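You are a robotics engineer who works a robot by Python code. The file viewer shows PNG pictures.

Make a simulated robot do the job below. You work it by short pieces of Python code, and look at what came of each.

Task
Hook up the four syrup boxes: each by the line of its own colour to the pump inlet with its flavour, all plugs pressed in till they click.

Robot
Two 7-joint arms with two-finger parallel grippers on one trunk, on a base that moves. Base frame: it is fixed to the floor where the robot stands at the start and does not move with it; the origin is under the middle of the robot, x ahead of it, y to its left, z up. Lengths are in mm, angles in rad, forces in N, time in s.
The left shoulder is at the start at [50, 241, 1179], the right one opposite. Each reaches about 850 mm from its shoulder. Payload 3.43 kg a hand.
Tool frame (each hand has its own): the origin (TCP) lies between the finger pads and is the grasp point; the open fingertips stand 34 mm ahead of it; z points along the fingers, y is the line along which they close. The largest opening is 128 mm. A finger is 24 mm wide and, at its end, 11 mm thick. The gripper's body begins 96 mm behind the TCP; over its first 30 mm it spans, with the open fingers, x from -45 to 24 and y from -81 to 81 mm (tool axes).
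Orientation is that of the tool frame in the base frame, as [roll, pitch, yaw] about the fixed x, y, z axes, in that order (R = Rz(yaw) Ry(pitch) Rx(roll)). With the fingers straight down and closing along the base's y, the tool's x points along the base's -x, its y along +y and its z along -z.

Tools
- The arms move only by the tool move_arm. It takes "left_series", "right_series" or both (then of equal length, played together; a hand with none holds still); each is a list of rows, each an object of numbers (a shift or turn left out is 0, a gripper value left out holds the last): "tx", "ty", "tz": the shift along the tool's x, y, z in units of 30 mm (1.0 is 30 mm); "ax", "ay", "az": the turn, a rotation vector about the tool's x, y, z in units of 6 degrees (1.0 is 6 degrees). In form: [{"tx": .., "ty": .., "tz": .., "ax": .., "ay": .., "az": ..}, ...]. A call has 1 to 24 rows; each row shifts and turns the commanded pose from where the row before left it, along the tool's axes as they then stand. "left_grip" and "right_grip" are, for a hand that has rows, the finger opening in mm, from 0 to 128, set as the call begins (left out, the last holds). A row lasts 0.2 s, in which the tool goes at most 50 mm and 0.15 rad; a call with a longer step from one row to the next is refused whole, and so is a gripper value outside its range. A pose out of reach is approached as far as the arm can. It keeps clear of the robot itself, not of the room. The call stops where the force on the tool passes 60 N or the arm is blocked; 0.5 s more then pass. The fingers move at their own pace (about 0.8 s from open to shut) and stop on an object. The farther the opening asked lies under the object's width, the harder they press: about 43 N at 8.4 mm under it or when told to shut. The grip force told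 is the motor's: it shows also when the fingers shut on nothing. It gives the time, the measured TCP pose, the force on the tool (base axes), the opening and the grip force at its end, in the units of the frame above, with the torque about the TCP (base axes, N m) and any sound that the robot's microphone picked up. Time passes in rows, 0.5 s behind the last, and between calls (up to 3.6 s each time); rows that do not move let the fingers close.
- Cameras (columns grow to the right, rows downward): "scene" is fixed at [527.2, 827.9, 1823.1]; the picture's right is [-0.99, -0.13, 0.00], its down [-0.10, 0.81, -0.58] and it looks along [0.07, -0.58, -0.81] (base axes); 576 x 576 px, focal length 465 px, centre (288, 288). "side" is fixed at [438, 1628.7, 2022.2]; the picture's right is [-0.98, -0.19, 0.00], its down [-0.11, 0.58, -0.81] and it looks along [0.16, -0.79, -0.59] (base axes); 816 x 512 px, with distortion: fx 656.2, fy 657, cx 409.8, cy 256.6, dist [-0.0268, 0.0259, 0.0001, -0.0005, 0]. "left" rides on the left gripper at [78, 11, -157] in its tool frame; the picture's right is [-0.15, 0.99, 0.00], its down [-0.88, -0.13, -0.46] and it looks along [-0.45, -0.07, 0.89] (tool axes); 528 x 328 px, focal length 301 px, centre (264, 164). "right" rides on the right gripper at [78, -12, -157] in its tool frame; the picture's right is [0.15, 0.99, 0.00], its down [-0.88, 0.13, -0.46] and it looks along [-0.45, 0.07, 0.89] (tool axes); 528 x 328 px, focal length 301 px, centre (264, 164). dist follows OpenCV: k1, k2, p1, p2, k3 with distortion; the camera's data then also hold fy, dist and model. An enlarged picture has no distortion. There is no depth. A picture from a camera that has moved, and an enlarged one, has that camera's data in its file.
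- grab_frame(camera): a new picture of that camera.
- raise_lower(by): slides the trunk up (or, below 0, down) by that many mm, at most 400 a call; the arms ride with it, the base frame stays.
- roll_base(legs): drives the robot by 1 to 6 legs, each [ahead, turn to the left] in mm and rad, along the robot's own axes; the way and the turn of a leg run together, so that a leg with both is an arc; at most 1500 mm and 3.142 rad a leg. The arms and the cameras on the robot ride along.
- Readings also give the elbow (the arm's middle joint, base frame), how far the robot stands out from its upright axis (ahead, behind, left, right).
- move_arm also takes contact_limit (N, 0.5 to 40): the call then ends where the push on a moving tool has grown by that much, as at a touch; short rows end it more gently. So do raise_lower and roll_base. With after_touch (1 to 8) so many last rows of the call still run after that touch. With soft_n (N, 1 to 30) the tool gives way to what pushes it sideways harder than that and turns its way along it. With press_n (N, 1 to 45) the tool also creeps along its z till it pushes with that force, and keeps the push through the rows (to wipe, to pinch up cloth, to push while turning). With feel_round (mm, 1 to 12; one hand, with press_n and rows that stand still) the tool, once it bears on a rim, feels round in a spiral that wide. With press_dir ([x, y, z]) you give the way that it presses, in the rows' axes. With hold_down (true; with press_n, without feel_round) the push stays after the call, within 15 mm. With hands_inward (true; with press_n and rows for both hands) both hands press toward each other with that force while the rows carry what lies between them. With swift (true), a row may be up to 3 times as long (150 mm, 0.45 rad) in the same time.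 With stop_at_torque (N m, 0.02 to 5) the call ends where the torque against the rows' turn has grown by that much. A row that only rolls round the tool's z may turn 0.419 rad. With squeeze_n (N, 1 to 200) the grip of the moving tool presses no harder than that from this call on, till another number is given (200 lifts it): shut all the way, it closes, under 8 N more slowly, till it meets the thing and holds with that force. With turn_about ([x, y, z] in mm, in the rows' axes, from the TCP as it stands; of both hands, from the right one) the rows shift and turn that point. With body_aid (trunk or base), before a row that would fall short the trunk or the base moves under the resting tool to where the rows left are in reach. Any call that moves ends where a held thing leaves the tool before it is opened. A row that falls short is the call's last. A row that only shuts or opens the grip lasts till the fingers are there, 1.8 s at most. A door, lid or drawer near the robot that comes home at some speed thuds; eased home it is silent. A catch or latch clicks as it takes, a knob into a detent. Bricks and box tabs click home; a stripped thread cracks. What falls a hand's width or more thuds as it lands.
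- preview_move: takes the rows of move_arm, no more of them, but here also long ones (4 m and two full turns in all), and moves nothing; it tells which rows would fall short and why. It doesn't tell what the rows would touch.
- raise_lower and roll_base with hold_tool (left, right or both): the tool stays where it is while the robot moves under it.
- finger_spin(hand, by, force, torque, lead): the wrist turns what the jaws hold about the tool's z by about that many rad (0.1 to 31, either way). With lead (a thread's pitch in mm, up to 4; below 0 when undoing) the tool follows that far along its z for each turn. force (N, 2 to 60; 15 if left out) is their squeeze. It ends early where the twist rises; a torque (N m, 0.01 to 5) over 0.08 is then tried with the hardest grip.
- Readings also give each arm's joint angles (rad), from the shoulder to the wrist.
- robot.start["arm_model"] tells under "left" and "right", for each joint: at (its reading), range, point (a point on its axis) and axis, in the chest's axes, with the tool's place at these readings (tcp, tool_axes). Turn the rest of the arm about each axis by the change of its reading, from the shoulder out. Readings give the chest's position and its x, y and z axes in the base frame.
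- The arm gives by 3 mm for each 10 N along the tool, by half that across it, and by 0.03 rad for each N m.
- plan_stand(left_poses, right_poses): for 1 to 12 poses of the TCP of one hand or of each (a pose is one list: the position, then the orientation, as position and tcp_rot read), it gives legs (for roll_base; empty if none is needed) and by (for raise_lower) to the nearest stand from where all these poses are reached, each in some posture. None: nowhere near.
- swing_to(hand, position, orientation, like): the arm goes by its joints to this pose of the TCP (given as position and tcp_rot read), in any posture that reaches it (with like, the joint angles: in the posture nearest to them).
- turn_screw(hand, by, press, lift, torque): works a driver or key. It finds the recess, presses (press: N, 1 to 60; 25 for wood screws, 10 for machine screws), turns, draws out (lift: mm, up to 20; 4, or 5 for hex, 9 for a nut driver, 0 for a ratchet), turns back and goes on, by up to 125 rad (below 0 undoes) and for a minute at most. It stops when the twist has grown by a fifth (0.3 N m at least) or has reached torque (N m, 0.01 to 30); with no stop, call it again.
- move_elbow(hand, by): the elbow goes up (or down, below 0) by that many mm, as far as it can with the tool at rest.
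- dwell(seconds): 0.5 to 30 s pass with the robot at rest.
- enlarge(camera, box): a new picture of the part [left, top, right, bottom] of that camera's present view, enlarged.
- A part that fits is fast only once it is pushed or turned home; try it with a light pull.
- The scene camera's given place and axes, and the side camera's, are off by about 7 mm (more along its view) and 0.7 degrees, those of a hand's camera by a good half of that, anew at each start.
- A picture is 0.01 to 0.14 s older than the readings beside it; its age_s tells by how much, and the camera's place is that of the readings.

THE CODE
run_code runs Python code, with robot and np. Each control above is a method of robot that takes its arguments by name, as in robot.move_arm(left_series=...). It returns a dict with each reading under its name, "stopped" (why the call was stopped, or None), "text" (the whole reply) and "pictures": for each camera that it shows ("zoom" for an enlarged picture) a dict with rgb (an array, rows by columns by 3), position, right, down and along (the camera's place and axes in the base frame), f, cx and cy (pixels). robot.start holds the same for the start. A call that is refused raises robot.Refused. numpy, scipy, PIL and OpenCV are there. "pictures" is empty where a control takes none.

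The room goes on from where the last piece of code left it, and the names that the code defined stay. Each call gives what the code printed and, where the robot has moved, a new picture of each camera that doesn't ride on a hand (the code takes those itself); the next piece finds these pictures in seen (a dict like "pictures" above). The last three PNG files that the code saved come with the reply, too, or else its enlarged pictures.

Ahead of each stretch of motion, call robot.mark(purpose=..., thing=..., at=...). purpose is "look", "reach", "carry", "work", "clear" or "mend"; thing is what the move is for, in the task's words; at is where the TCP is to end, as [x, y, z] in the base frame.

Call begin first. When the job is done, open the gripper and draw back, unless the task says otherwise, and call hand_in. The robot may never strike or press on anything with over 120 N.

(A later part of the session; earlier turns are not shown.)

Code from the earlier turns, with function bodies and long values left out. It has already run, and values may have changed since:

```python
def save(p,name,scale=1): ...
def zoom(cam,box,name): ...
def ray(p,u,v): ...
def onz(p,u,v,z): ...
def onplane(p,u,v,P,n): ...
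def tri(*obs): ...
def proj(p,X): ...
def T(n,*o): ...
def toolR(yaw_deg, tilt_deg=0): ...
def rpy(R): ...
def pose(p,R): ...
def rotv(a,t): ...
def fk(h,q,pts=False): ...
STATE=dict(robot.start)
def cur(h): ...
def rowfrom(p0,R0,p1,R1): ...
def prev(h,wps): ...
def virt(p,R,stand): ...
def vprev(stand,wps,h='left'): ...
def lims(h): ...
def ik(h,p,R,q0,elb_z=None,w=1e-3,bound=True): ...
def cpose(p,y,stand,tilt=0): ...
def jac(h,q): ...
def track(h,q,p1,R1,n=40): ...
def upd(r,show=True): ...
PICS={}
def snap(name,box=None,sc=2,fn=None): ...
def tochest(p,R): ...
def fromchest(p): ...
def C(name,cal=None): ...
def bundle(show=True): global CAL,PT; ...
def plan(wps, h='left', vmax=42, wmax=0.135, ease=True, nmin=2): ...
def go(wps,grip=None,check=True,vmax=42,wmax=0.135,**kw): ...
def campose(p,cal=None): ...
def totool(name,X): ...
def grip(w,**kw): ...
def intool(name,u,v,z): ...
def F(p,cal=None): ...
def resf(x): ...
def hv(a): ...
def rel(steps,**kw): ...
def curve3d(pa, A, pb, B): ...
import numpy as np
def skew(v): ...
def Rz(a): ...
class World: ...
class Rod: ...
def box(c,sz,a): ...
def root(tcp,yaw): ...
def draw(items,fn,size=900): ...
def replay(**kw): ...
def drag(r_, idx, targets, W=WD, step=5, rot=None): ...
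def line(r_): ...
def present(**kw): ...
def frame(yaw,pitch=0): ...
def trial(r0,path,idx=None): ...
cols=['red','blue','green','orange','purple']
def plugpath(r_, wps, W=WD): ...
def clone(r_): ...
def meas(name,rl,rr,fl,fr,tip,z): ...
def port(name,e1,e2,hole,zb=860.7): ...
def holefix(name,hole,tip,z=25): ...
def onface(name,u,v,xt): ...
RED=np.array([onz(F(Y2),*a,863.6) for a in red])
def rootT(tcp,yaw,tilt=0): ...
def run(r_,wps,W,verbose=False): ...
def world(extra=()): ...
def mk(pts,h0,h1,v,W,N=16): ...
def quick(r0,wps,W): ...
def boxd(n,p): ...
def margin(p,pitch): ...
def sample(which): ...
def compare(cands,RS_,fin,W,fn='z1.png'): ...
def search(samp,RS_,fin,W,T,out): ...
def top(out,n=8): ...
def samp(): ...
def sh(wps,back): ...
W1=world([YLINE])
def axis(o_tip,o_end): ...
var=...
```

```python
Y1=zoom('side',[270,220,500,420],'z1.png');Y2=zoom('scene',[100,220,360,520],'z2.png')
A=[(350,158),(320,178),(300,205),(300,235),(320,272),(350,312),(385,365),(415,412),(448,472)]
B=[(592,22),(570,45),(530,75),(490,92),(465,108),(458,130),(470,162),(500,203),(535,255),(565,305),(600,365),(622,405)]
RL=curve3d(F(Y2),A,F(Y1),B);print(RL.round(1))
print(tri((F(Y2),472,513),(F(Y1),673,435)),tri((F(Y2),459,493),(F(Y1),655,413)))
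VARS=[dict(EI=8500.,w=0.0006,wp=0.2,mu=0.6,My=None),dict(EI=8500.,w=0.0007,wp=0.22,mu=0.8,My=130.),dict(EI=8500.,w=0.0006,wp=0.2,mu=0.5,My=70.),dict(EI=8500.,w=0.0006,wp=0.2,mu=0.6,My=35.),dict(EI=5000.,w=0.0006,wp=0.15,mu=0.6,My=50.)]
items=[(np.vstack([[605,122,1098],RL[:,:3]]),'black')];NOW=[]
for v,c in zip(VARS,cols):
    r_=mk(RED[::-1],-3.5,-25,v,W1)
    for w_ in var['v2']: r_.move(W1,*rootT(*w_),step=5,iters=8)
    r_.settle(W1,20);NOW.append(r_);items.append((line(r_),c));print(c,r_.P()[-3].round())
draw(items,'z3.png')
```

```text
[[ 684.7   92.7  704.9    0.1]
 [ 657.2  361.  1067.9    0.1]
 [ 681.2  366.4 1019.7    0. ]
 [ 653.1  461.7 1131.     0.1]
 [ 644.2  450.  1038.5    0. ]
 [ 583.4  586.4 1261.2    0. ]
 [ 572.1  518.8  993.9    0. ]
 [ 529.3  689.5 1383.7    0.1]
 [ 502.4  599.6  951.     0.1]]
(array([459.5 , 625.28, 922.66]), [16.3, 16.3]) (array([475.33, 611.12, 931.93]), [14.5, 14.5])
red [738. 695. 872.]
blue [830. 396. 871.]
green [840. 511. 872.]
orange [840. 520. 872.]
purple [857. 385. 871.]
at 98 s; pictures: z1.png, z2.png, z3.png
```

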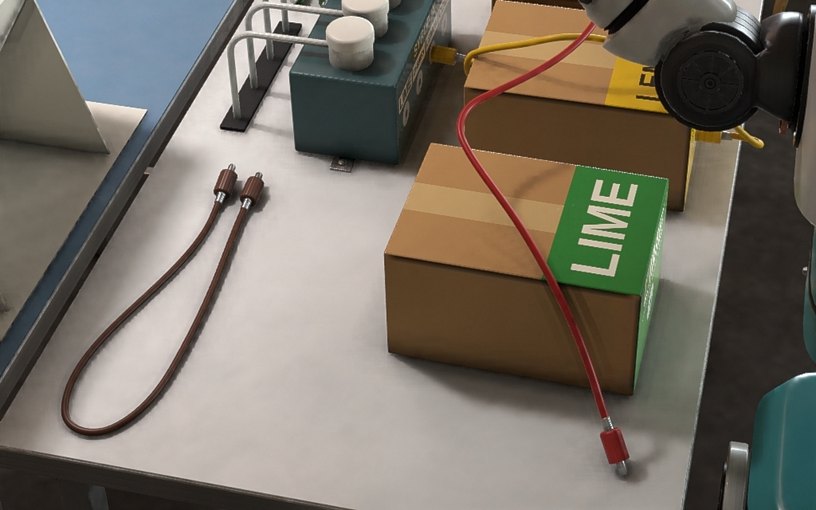

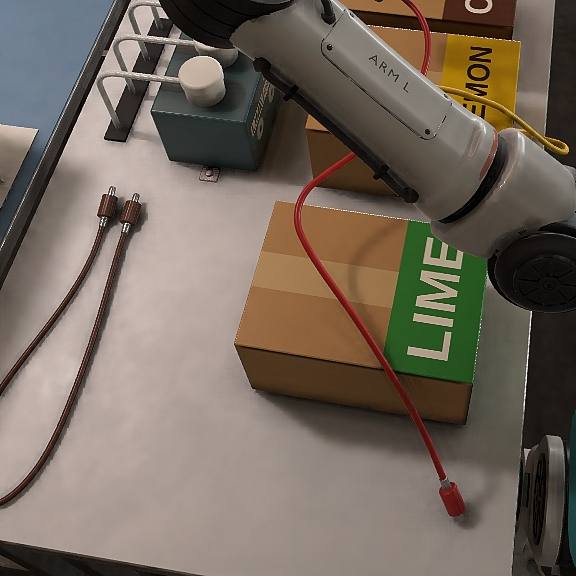

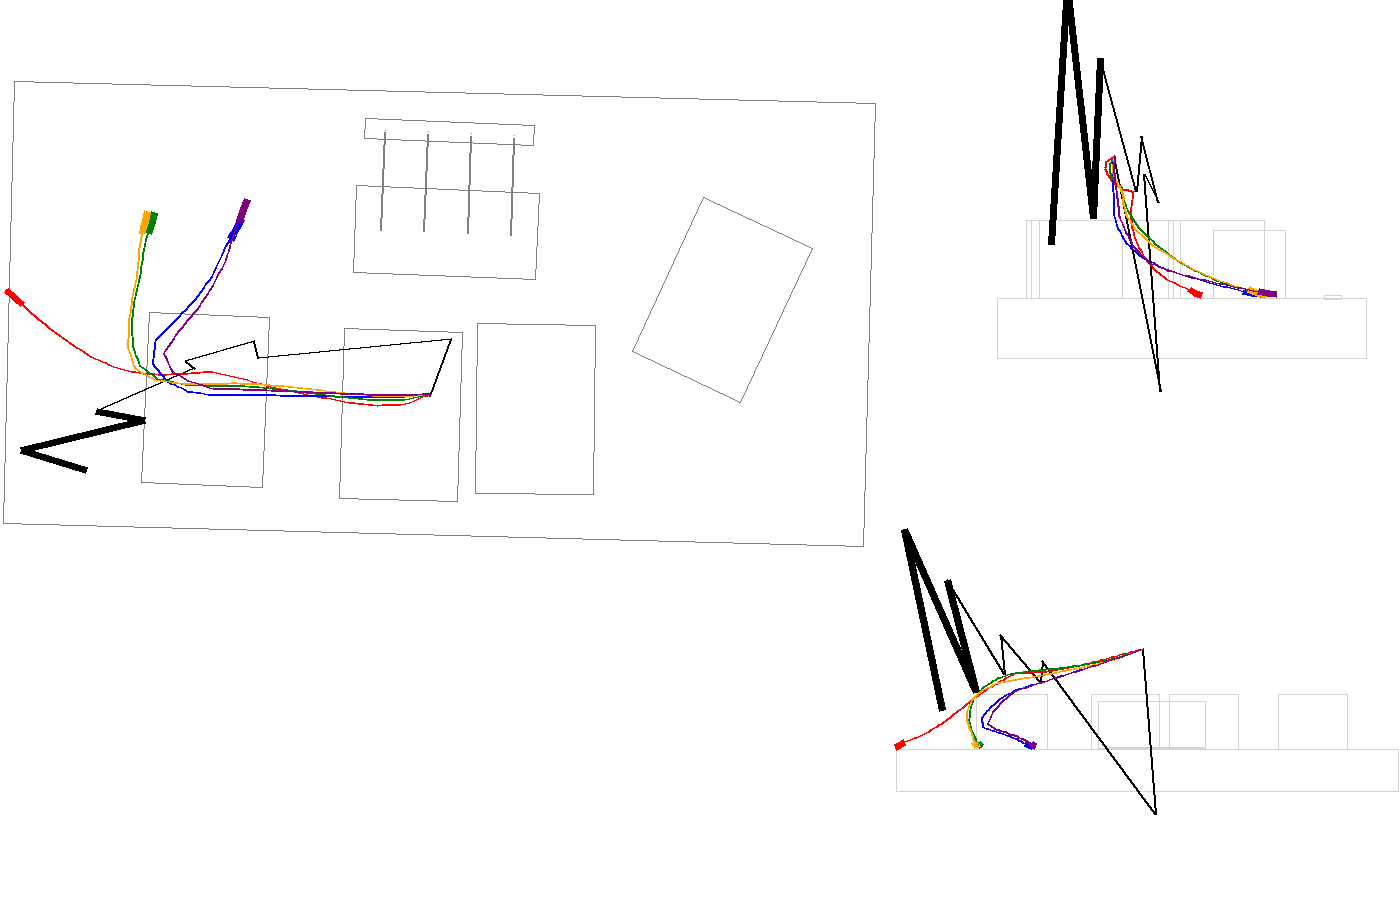

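```python
go([([700,120,1095],-22),([738,132,1020],-14),([738,134,975],-8)],vmax=24)
snap('e5');snap('e5z',[215,115,335,205],2,'z1.png');Y1=zoom('side',[330,200,540,440],'z2.png')
```

```text
t 105.2 stop None L [740.6, 136.0, 977.4] [-3.14, -0.009, 3.009] F [3.0, 0.3, 5.1] Tq [0.02, 0.26, -0.09] w 16.9 43.1
   q [-0.428, 1.955, 0.037, 1.557, 1.963, -1.183, 1.452] elb [729.9, 414.0, 1320.5] base [203.8, 540.5, -1.584] chest [204.0, 542.4, 1221.8]
   * left joints allow a turn about the tool's z of [4.538, -1.92]
   * stops so far 1
at 107 s; pictures: scene, side, e5.png, z1.png, z2.png
```

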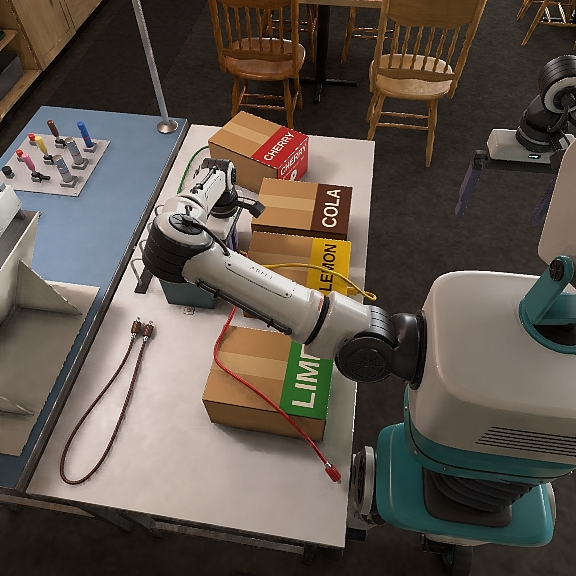

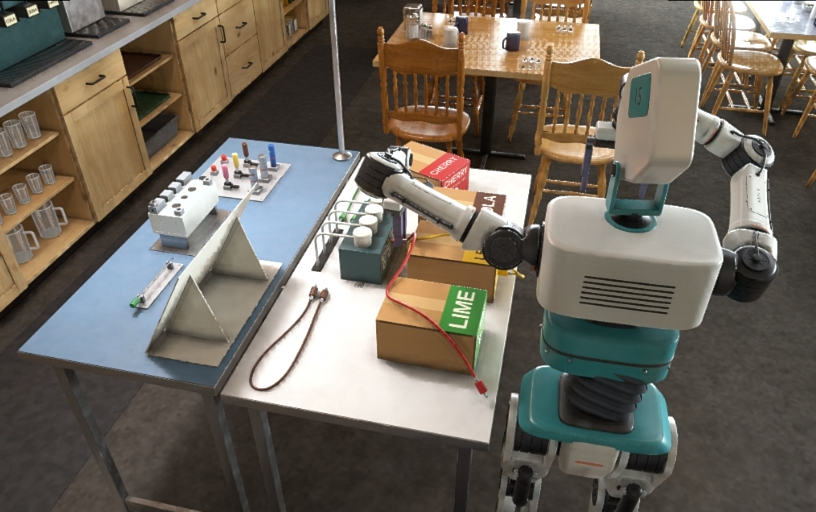

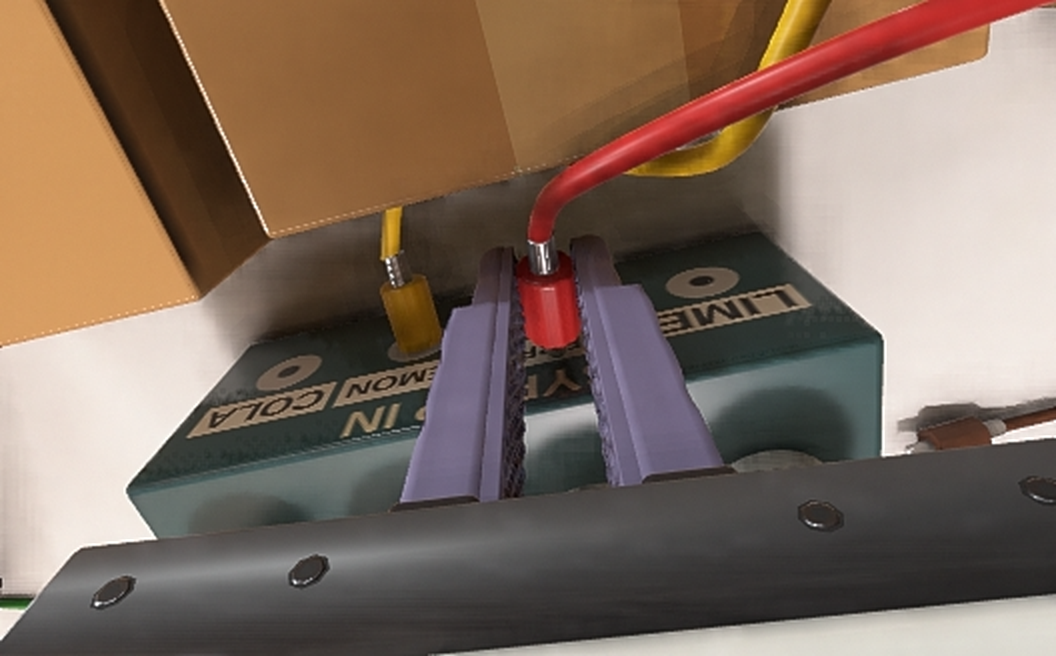

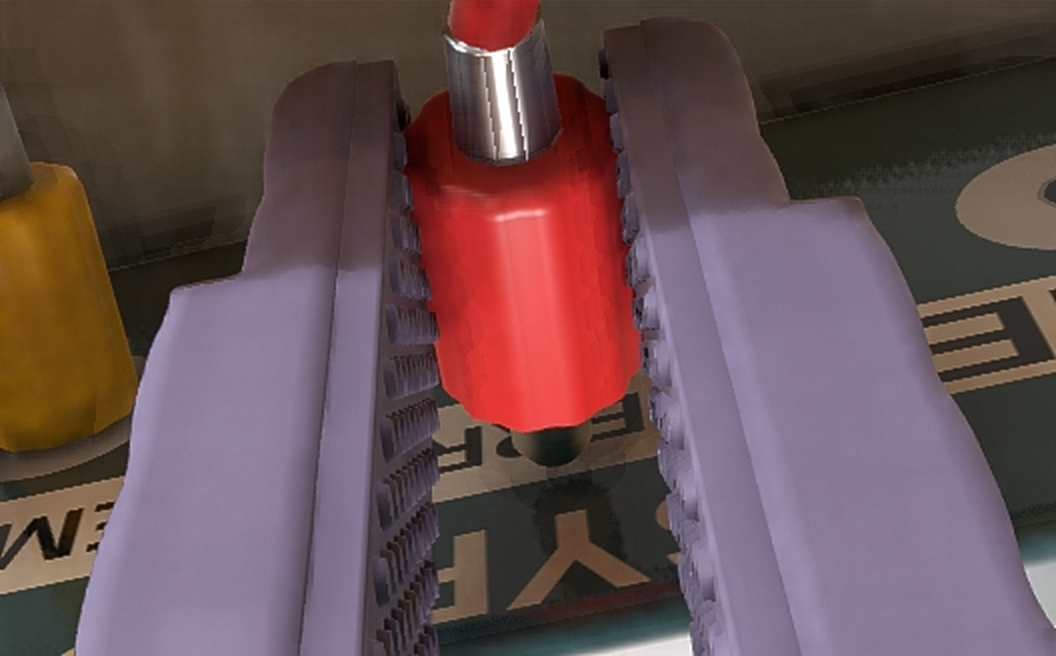

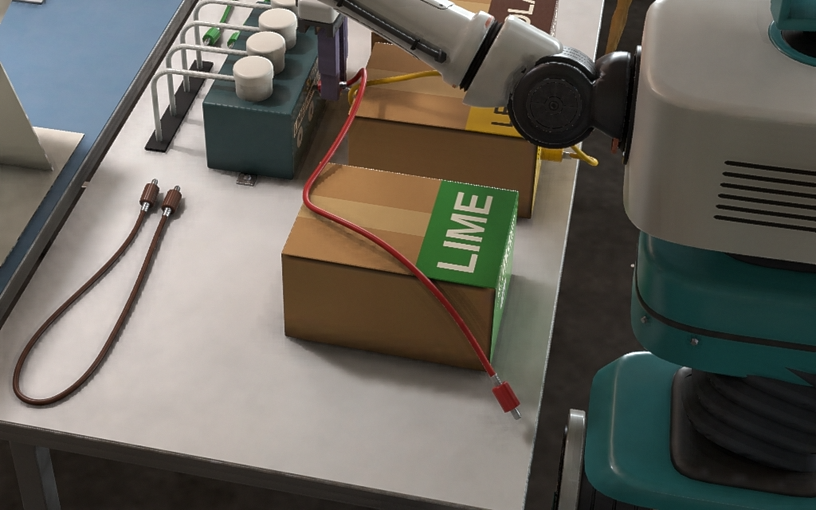

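```python
robot.mark(purpose='mend',thing='red plug that tipped in the fingers: square it on the LEMON box top',at=[668,118,1025])
go([([734,131,1035],-14),([700,122,1048],-22),([668,118,1039],-26)],vmax=28)
snap('e6z',[215,115,335,205],2,'z1.png');snap('e6')
```

```text
t 108.3 stop None L [664.1, 116.2, 1036.3] [3.136, 0.008, 2.683] F [0.8, 1.3, -1.4] Tq [0.0, 0.02, -0.1] w 17.1 43.2
   q [-0.422, 2.091, 0.19, 1.695, 2.016, -1.264, 1.346] elb [708.6, 399.8, 1355.5] base [203.8, 540.5, -1.584] chest [204.3, 542.2, 1221.8]
   * left joints allow a turn about the tool's z of [4.363, -1.92]
   * stops so far 1
at 108 s; pictures: scene, side, z1.png, e6.png
```

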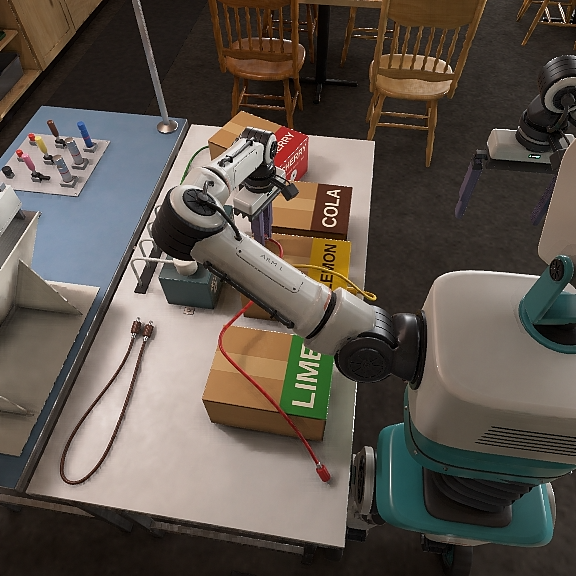

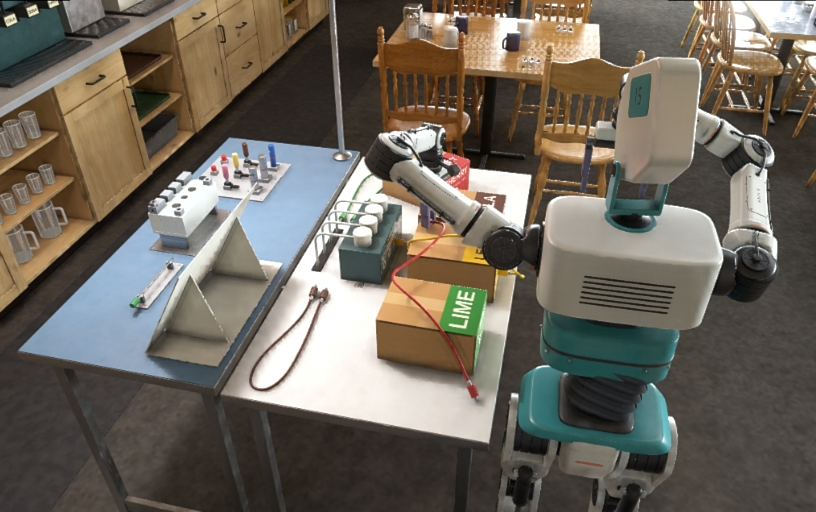

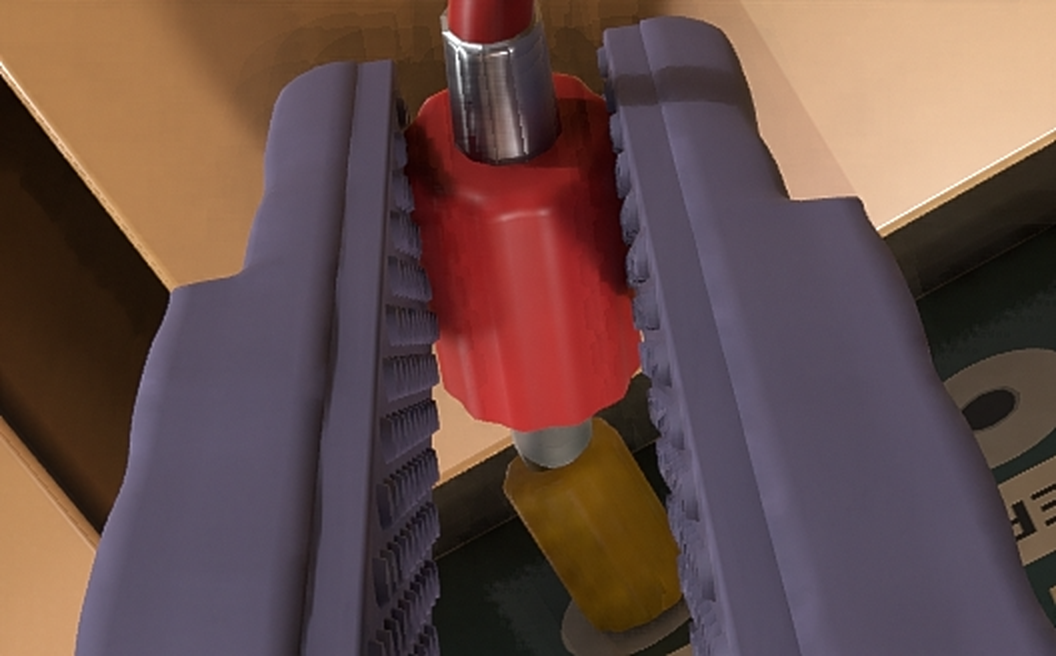

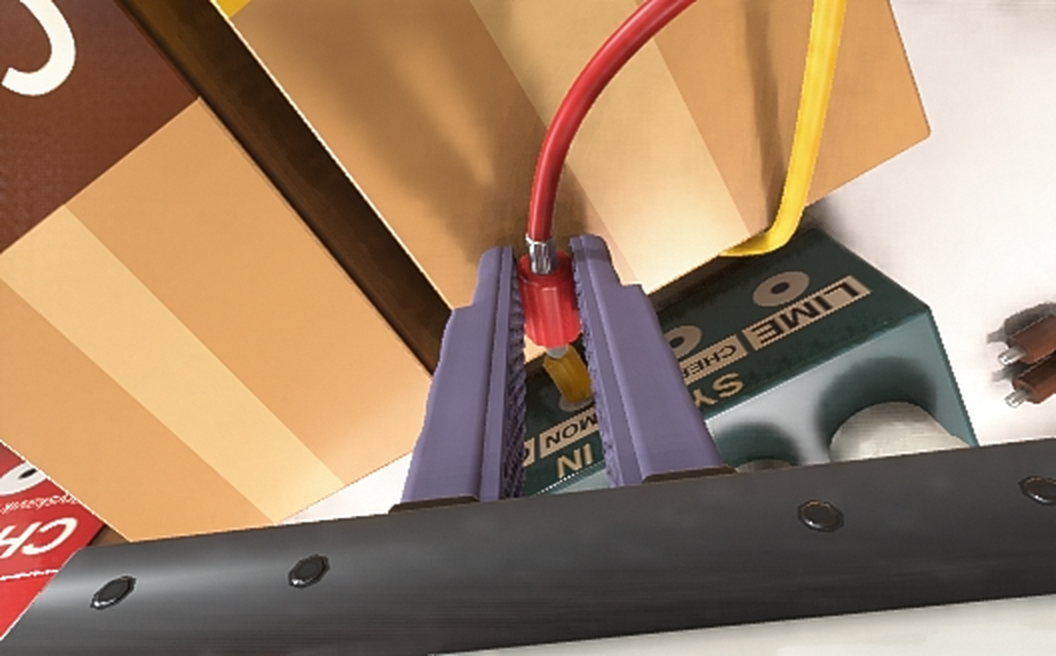

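```python
import inspect
print(cur('left'))
print(STATE.keys())
zoom('scene',[60,60,460,460],'s1.png')
snap('r_now',[215,115,335,205],2,'h1.png')
snap('r_now_full',None,2,'h2.png')
```

```text
(array([ 664.1,  116.2, 1036.3]), array([[-0.9 ,  0.44,  0.01],
       [ 0.44,  0.9 ,  0.  ],
       [-0.01,  0.01, -1.  ]]))
dict_keys(['stopped', 'text', 'time', 'left_position', 'left_tcp_rot', 'left_ft_force', 'left_wrist_torque', 'left_gripper_width', 'left_gripper_force', 'left_joint angles', 'left_elbow', 'right_position', 'right_tcp_rot', 'right_ft_force', 'right_wrist_torque', 'right_gripper_width', 'right_gripper_force', 'right_joint angles', 'right_elbow', 'trunk travel left (down, up)', 'robot x, y, heading', 'stands out', 'chest position', 'chest axes', 'pictures', 'arm_model', "left joints allow a turn about the tool's z of", 'left_mean force', 'right_mean force', 'heard', 'stopped in row 7 (left hand)', 'stopped in row 8 (left hand)', 'stops so far', 'stopped in leg 1'])
at 108 s; pictures: s1.png, h1.png, h2.png
```

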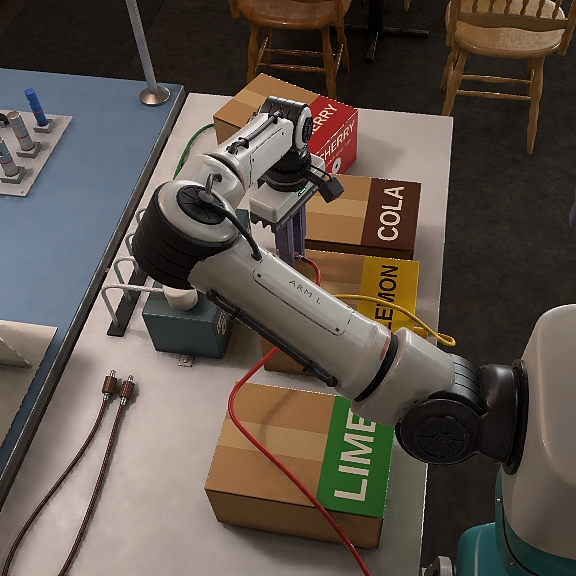

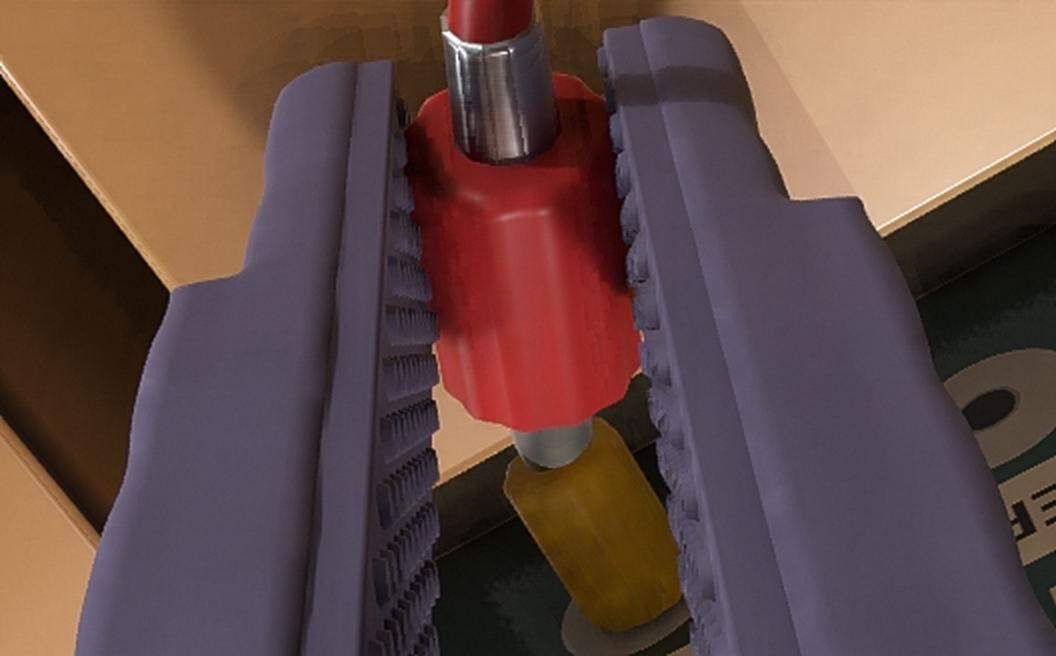

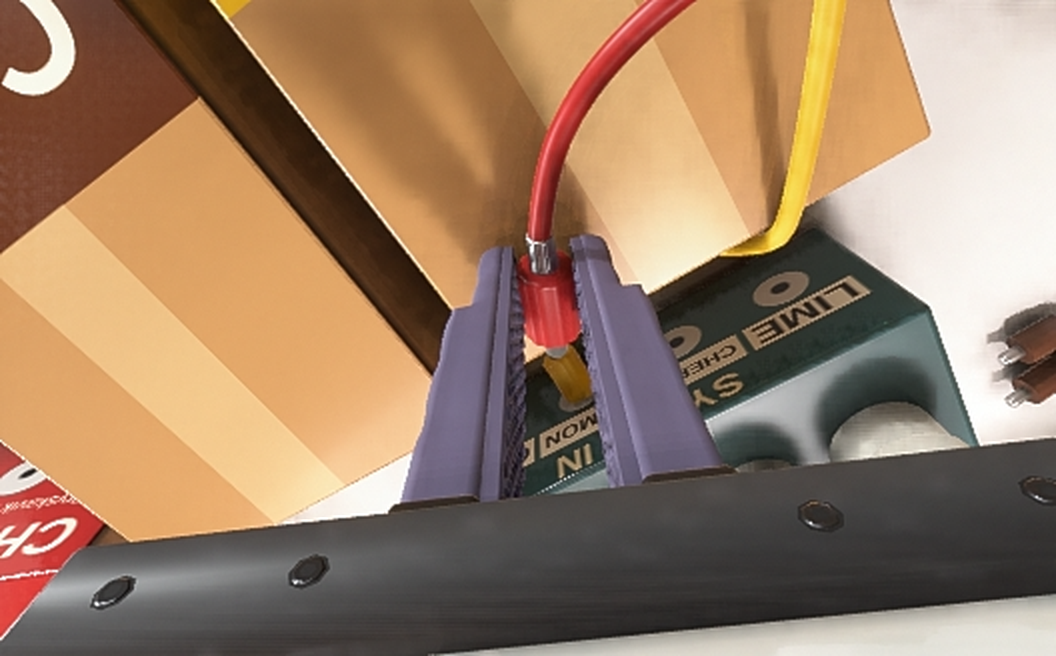

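```python
robot.mark(purpose='mend',thing='red plug (level it in the fingers on the box top)',at=[657,118,1024])
r=go([((657,118,1031),-26),((657,118,1023),-26)],grip=0,vmax=4,squeeze_n=20,contact_limit=18)
snap('r_lv',[215,115,335,205],2,'h1.png')
```

```text
t 109.9 stop None L [658.9, 119.4, 1028.1] [3.138, 0.003, 2.689] F [3.8, 0.8, 10.8] Tq [-0.09, -0.24, -0.05] w 17.8 22.8
   q [-0.429, 2.1, 0.171, 1.712, 2.025, -1.229, 1.358] elb [709.1, 398.8, 1357.5] base [203.8, 540.5, -1.584] chest [202.7, 542.7, 1220.1]
   * left joints allow a turn about the tool's z of [4.363, -1.92]
   * stops so far 1
at 110 s; pictures: scene, side, h1.png
```

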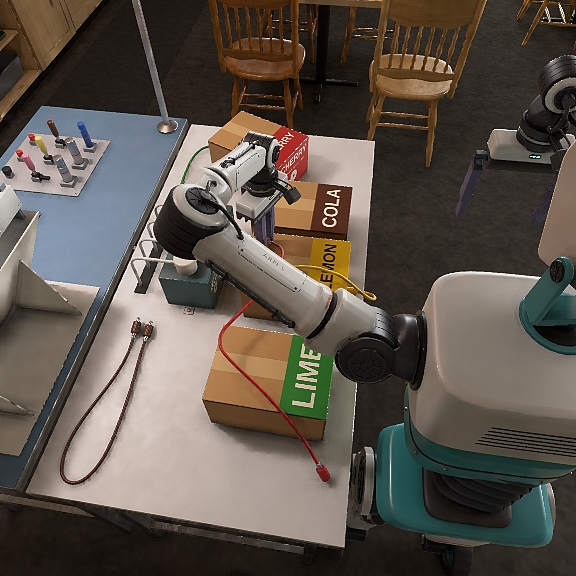

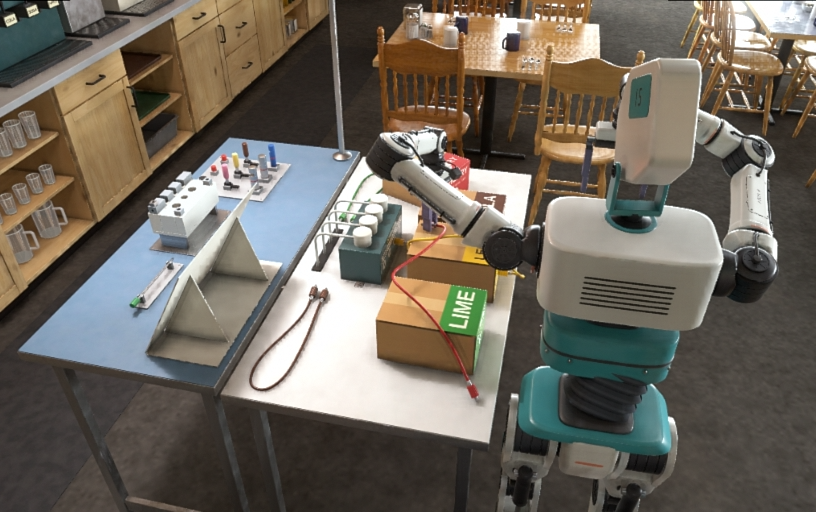

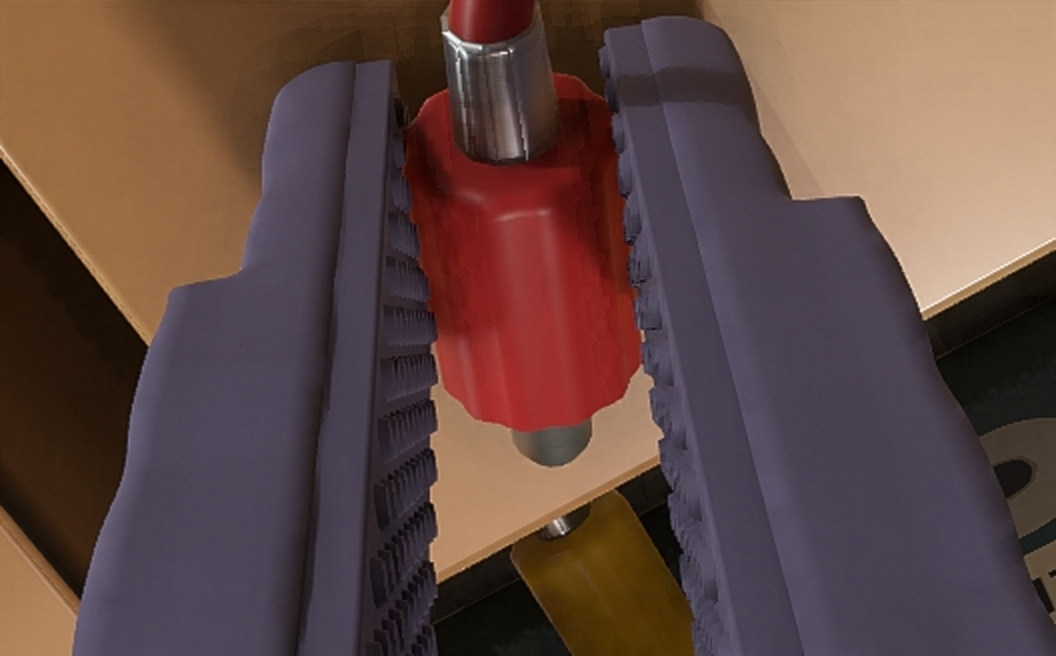

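```python
r=upd(robot.move_arm(left_series=[{},{},dict(tz=1/30),dict(tz=1/30),{}],left_grip=0,squeeze_n=7))
snap('r_lv',[215,115,335,205],2,'h1.png')
```

```text
t 111.1 stop None L [656.0, 119.3, 1025.8] [3.138, -0.002, 2.689] F [-1.3, 1.1, 9.0] Tq [-0.03, 0.05, -0.11] w 18.5 8.8
   q [-0.435, 2.096, 0.171, 1.714, 2.026, -1.223, 1.36] elb [706.6, 400.1, 1355.8] base [203.7, 540.5, -1.584] chest [202.5, 542.7, 1219.9]
   * left joints allow a turn about the tool's z of [4.363, -1.92]
   * stops so far 1
at 112 s; pictures: scene, side, h1.png
```

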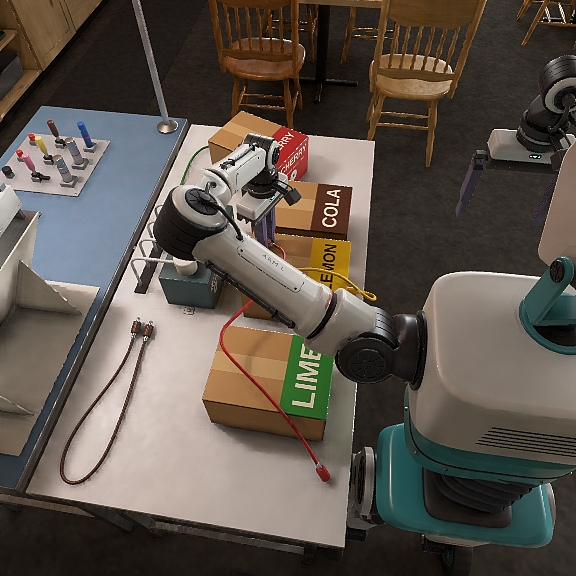

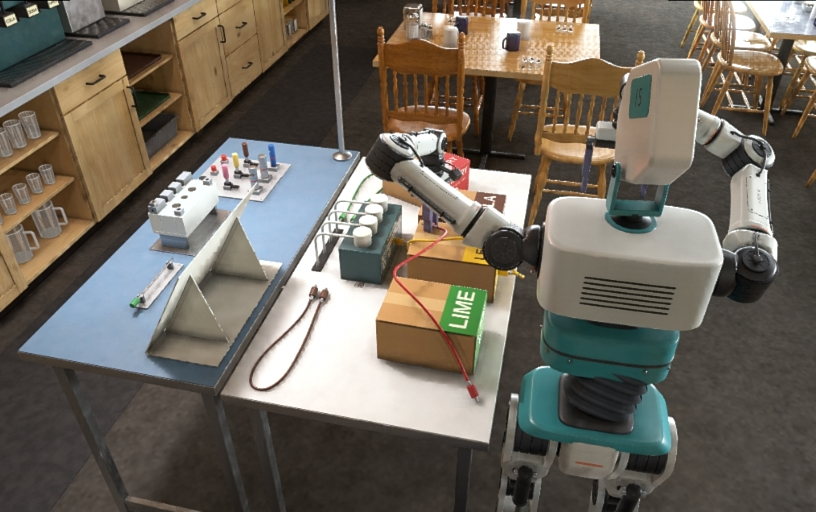

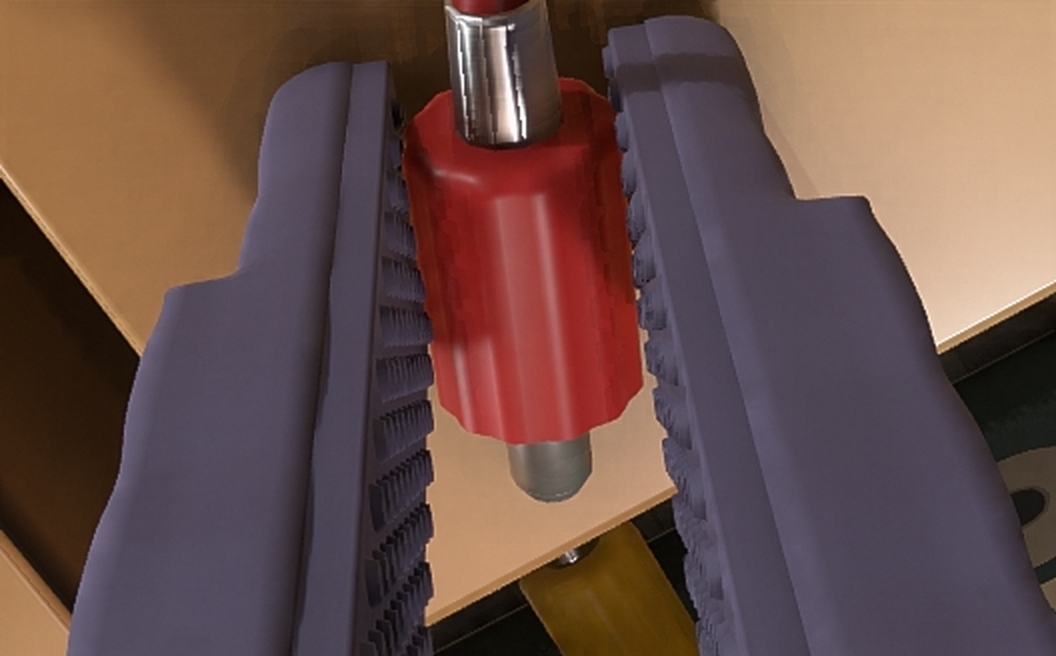

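```python
from PIL import Image, ImageDraw
print([k for k in PICS.keys()])
def plugpts(x0,y0,z0,pit,yaw=0):
    # tool frame; tip centre at (x0,y0,z0); pit>0 = nose down (towards +z tool)
    a=np.radians(pit);b=np.radians(yaw)
    d=np.array([-np.cos(a)*np.cos(b),np.cos(a)*np.sin(b),np.sin(a)]);e1=np.cross(d,[0,0,1.]);e1/=np.linalg.norm(e1);e2=np.cross(d,e1)
    th=np.linspace(0,2*np.pi,49);out=[]
    for s,r in[(0,3.4),(1,4),(12.5,4),(12.5,9.5),(40.5,9.5),(40.5,4.6),(52.5,4.6)]:
        out.append(np.array([x0,y0,z0])-d*s+r*(np.outer(np.cos(th),e1)+np.outer(np.sin(th),e2)))
    return out
def overlay(name,params,fn):
    p=PICS[name];im=Image.fromarray(p['rgb']).resize((p['rgb'].shape[1]*2,p['rgb'].shape[0]*2),Image.LANCZOS);dr=ImageDraw.Draw(im)
    _,_,Rt,tp=campose(p);c=C(name)
    for prm,col in params:
        for ring in plugpts(*prm):
            dr.line([tuple(proj(c,tp+Rt@q)) for q in ring],fill=col,width=1)
    im.save(fn)
def feats(name,prm):
    _,_,Rt,tp=campose(PICS[name]);c=C(name)
    U=[np.array([proj(c,tp+Rt@q) for q in ring]) for ring in plugpts(*prm)]
    return dict(tipend=max(U[0][:,1].max(),U[1][:,1].max()),front=U[3][:,1].max(),reartop=U[4][:,1].max(),rearbot=U[4][:,1].min(),ferbase=U[5][:,1].max(),ferend=U[6][:,1].max(),wfront=np.ptp(U[3][:,0]))
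for prm in[(-30.7,-0.5,25,0),(-29,-.5,30,10),(-29,-.5,32,15),(-28,-.5,34,20),(-27,-.5,38,28)]:
    print(prm,{k:round(v) for k,v in feats('r_lv',prm).items()})
overlay('r_lv',[((-29,-.5,32,15),'cyan')],'h1.png')
```

```text
['a0', 'a1', 'a1z', 'a1b', 'a1f', 'a1g', 'a2', 'a2z', 'a2b', 'a2c', 'a2d', 'L0', 'a3z', 'a4z', 'b1', 'b1z', 'b1a', 'b1b', 'b2', 'b2z', 'b2a', 'b2b', 'b3z', 'b4z', 'b5z', 'c1', 'c2z', 'c3', 'c4', 'c5', 'c6z', 'c6y', 'c7z', 'd1', 'd2', 'd2z', 'd3z', 'd4z', 'd4', 'd5z', 'd6', 'd6a', 'd6b', 'd6z', 'd7z', 'd8z', 'd8y', 'd9z', 'd10z', 'd11z', 'e0', 'e1', 'e1z', 'e2z', 'e3z', 'e4', 'e5', 'e5z', 'e6z', 'e6', 'r_now', 'r_now_full', 'r_lv']
(-30.7, -0.5, 25, 0) {'tipend': 520, 'front': 437, 'reartop': 146, 'rearbot': 63, 'ferbase': 123, 'ferend': -11, 'wfront': 204}
(-29, -0.5, 30, 10) {'tipend': 482, 'front': 422, 'reartop': 160, 'rearbot': 44, 'ferbase': 128, 'ferend': 2, 'wfront': 202}
(-29, -0.5, 32, 15) {'tipend': 474, 'front': 426, 'reartop': 183, 'rearbot': 49, 'ferbase': 147, 'ferend': 27, 'wfront': 201}
(-28, -0.5, 34, 20) {'tipend': 457, 'front': 420, 'reartop': 198, 'rearbot': 48, 'ferbase': 157, 'ferend': 45, 'wfront': 201}
(-27, -0.5, 38, 28) {'tipend': 431, 'front': 414, 'reartop': 228, 'rearbot': 55, 'ferbase': 182, 'ferend': 86, 'wfront': 199}
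at 112 s; pictures: h1.png
```

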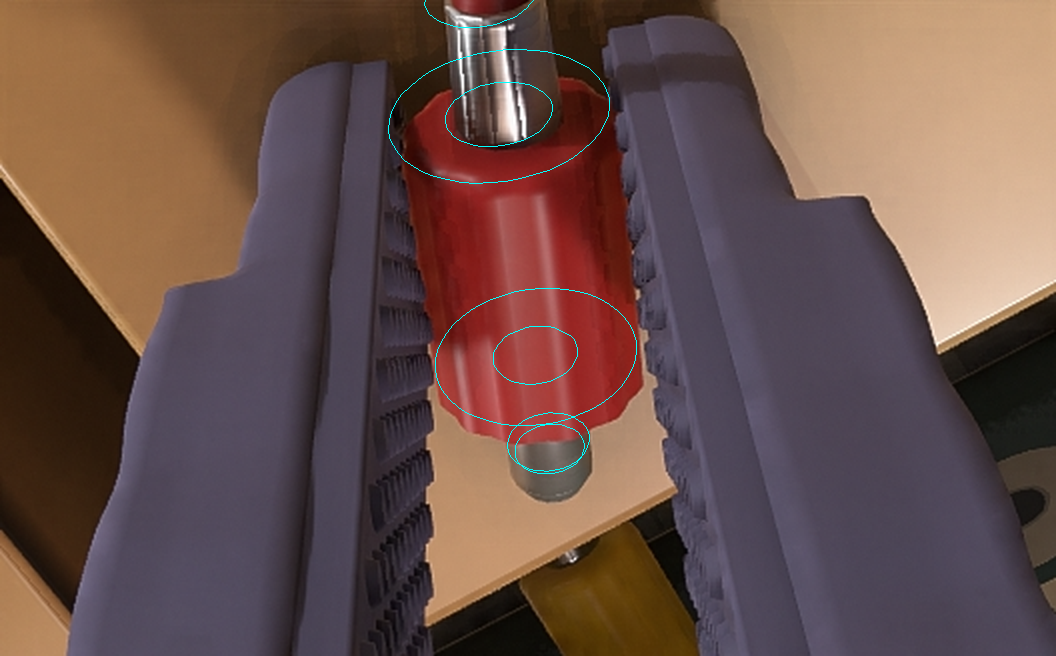

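```python
for n in ['e1z','e2z','e3z','e5z','e6z','d7z','d5z']:
    p=PICS[n];print(n,p['rgb'].shape,p['cx'],p['cy'],p['f'],p['tcp'])
print(PICS['r_lv']['cx'],PICS['r_lv']['cy'],PICS['r_lv']['f'])
overlay('e3z',[((-30.7,-.5,25,0),'cyan')],'h1.png')
overlay('r_lv',[((-31,-.5,30,12),'cyan')],'h2.png')
```

```text
e1z (328, 528, 3) 223.9 287.9 1098.6 [ 641.2  273.2 1111.7]
e2z (328, 528, 3) 223.9 269.7 1098.6 [873.6 588.  939. ]
e3z (328, 528, 3) 223.9 178.6 1098.6 [875.  590.5 896.2]
e5z (328, 528, 3) 223.9 178.6 1098.6 [740.6 136.  977.4]
e6z (328, 528, 3) 223.9 178.6 1098.6 [ 664.1  116.2 1036.3]
d7z (328, 528, 3) 223.9 160.4 1098.6 [420.5 166.8 930.5]
d5z (328, 528, 3) 223.9 178.6 1098.6 [ 471.7  -85.8 1120.3]
223.9 178.6 1098.6
at 112 s; pictures: h1.png, h2.png
```

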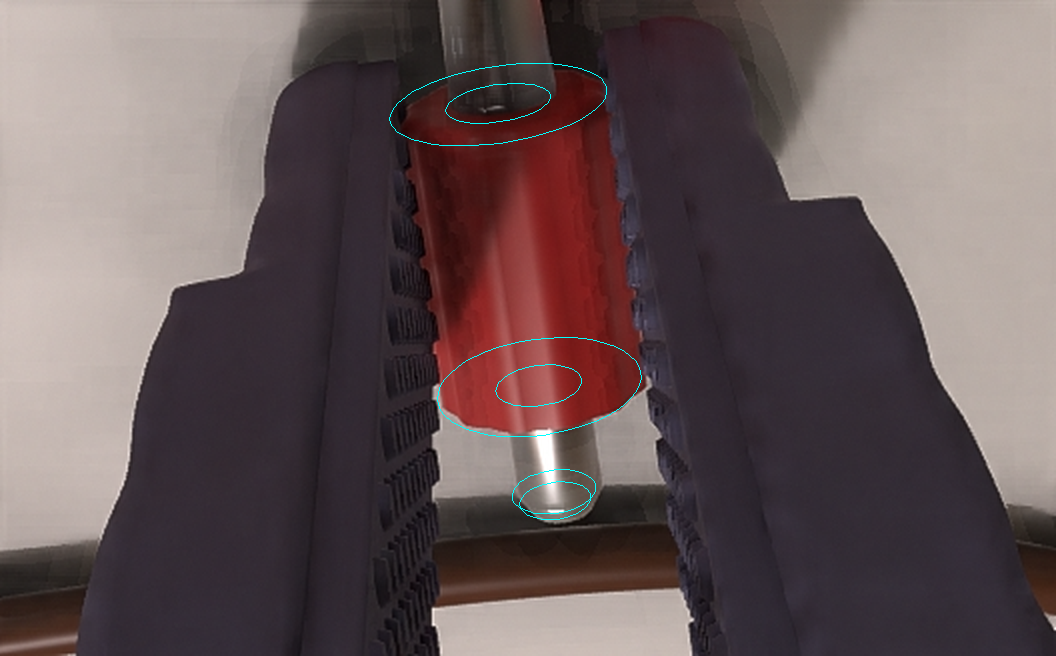

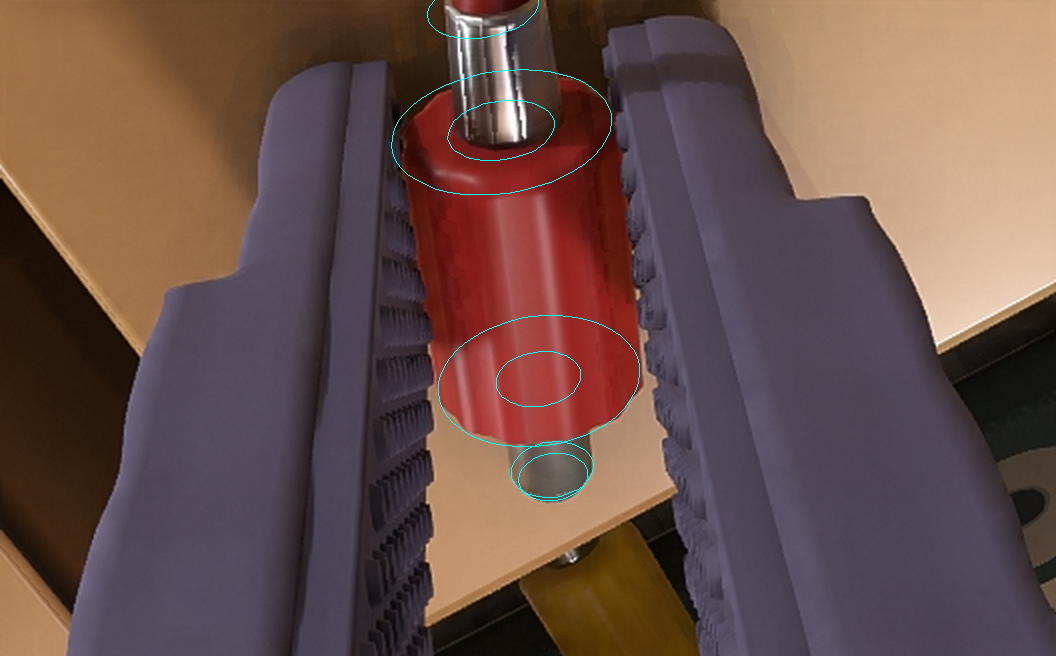

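```python
r=upd(robot.move_arm(left_series=[dict(ay=3.5/6),dict(ay=4.5/6),dict(ay=3.5/6),{}],turn_about=[0,0,23.4]))
snap('r_lv2',[215,115,335,205],2,'h1.png')
overlay('r_lv2',[((-31,-.5,23.4,0),'cyan')],'h2.png')
```

```text
t 116.5 stop None L [662.2, 116.3, 1027.2] [-3.137, -0.207, 2.69] F [1.8, 0.0, 8.7] Tq [-0.03, -0.1, -0.09] w 18.1 8.9
   q [-0.574, 2.061, 0.274, 1.497, 2.224, -1.347, 1.15] elb [711.9, 384.5, 1331.6] base [203.8, 540.5, -1.584] chest [202.9, 542.5, 1220.0]
   * left joints allow a turn about the tool's z of [4.189, -2.269]
   * stops so far 1
at 117 s; pictures: scene, side, h1.png, h2.png
```

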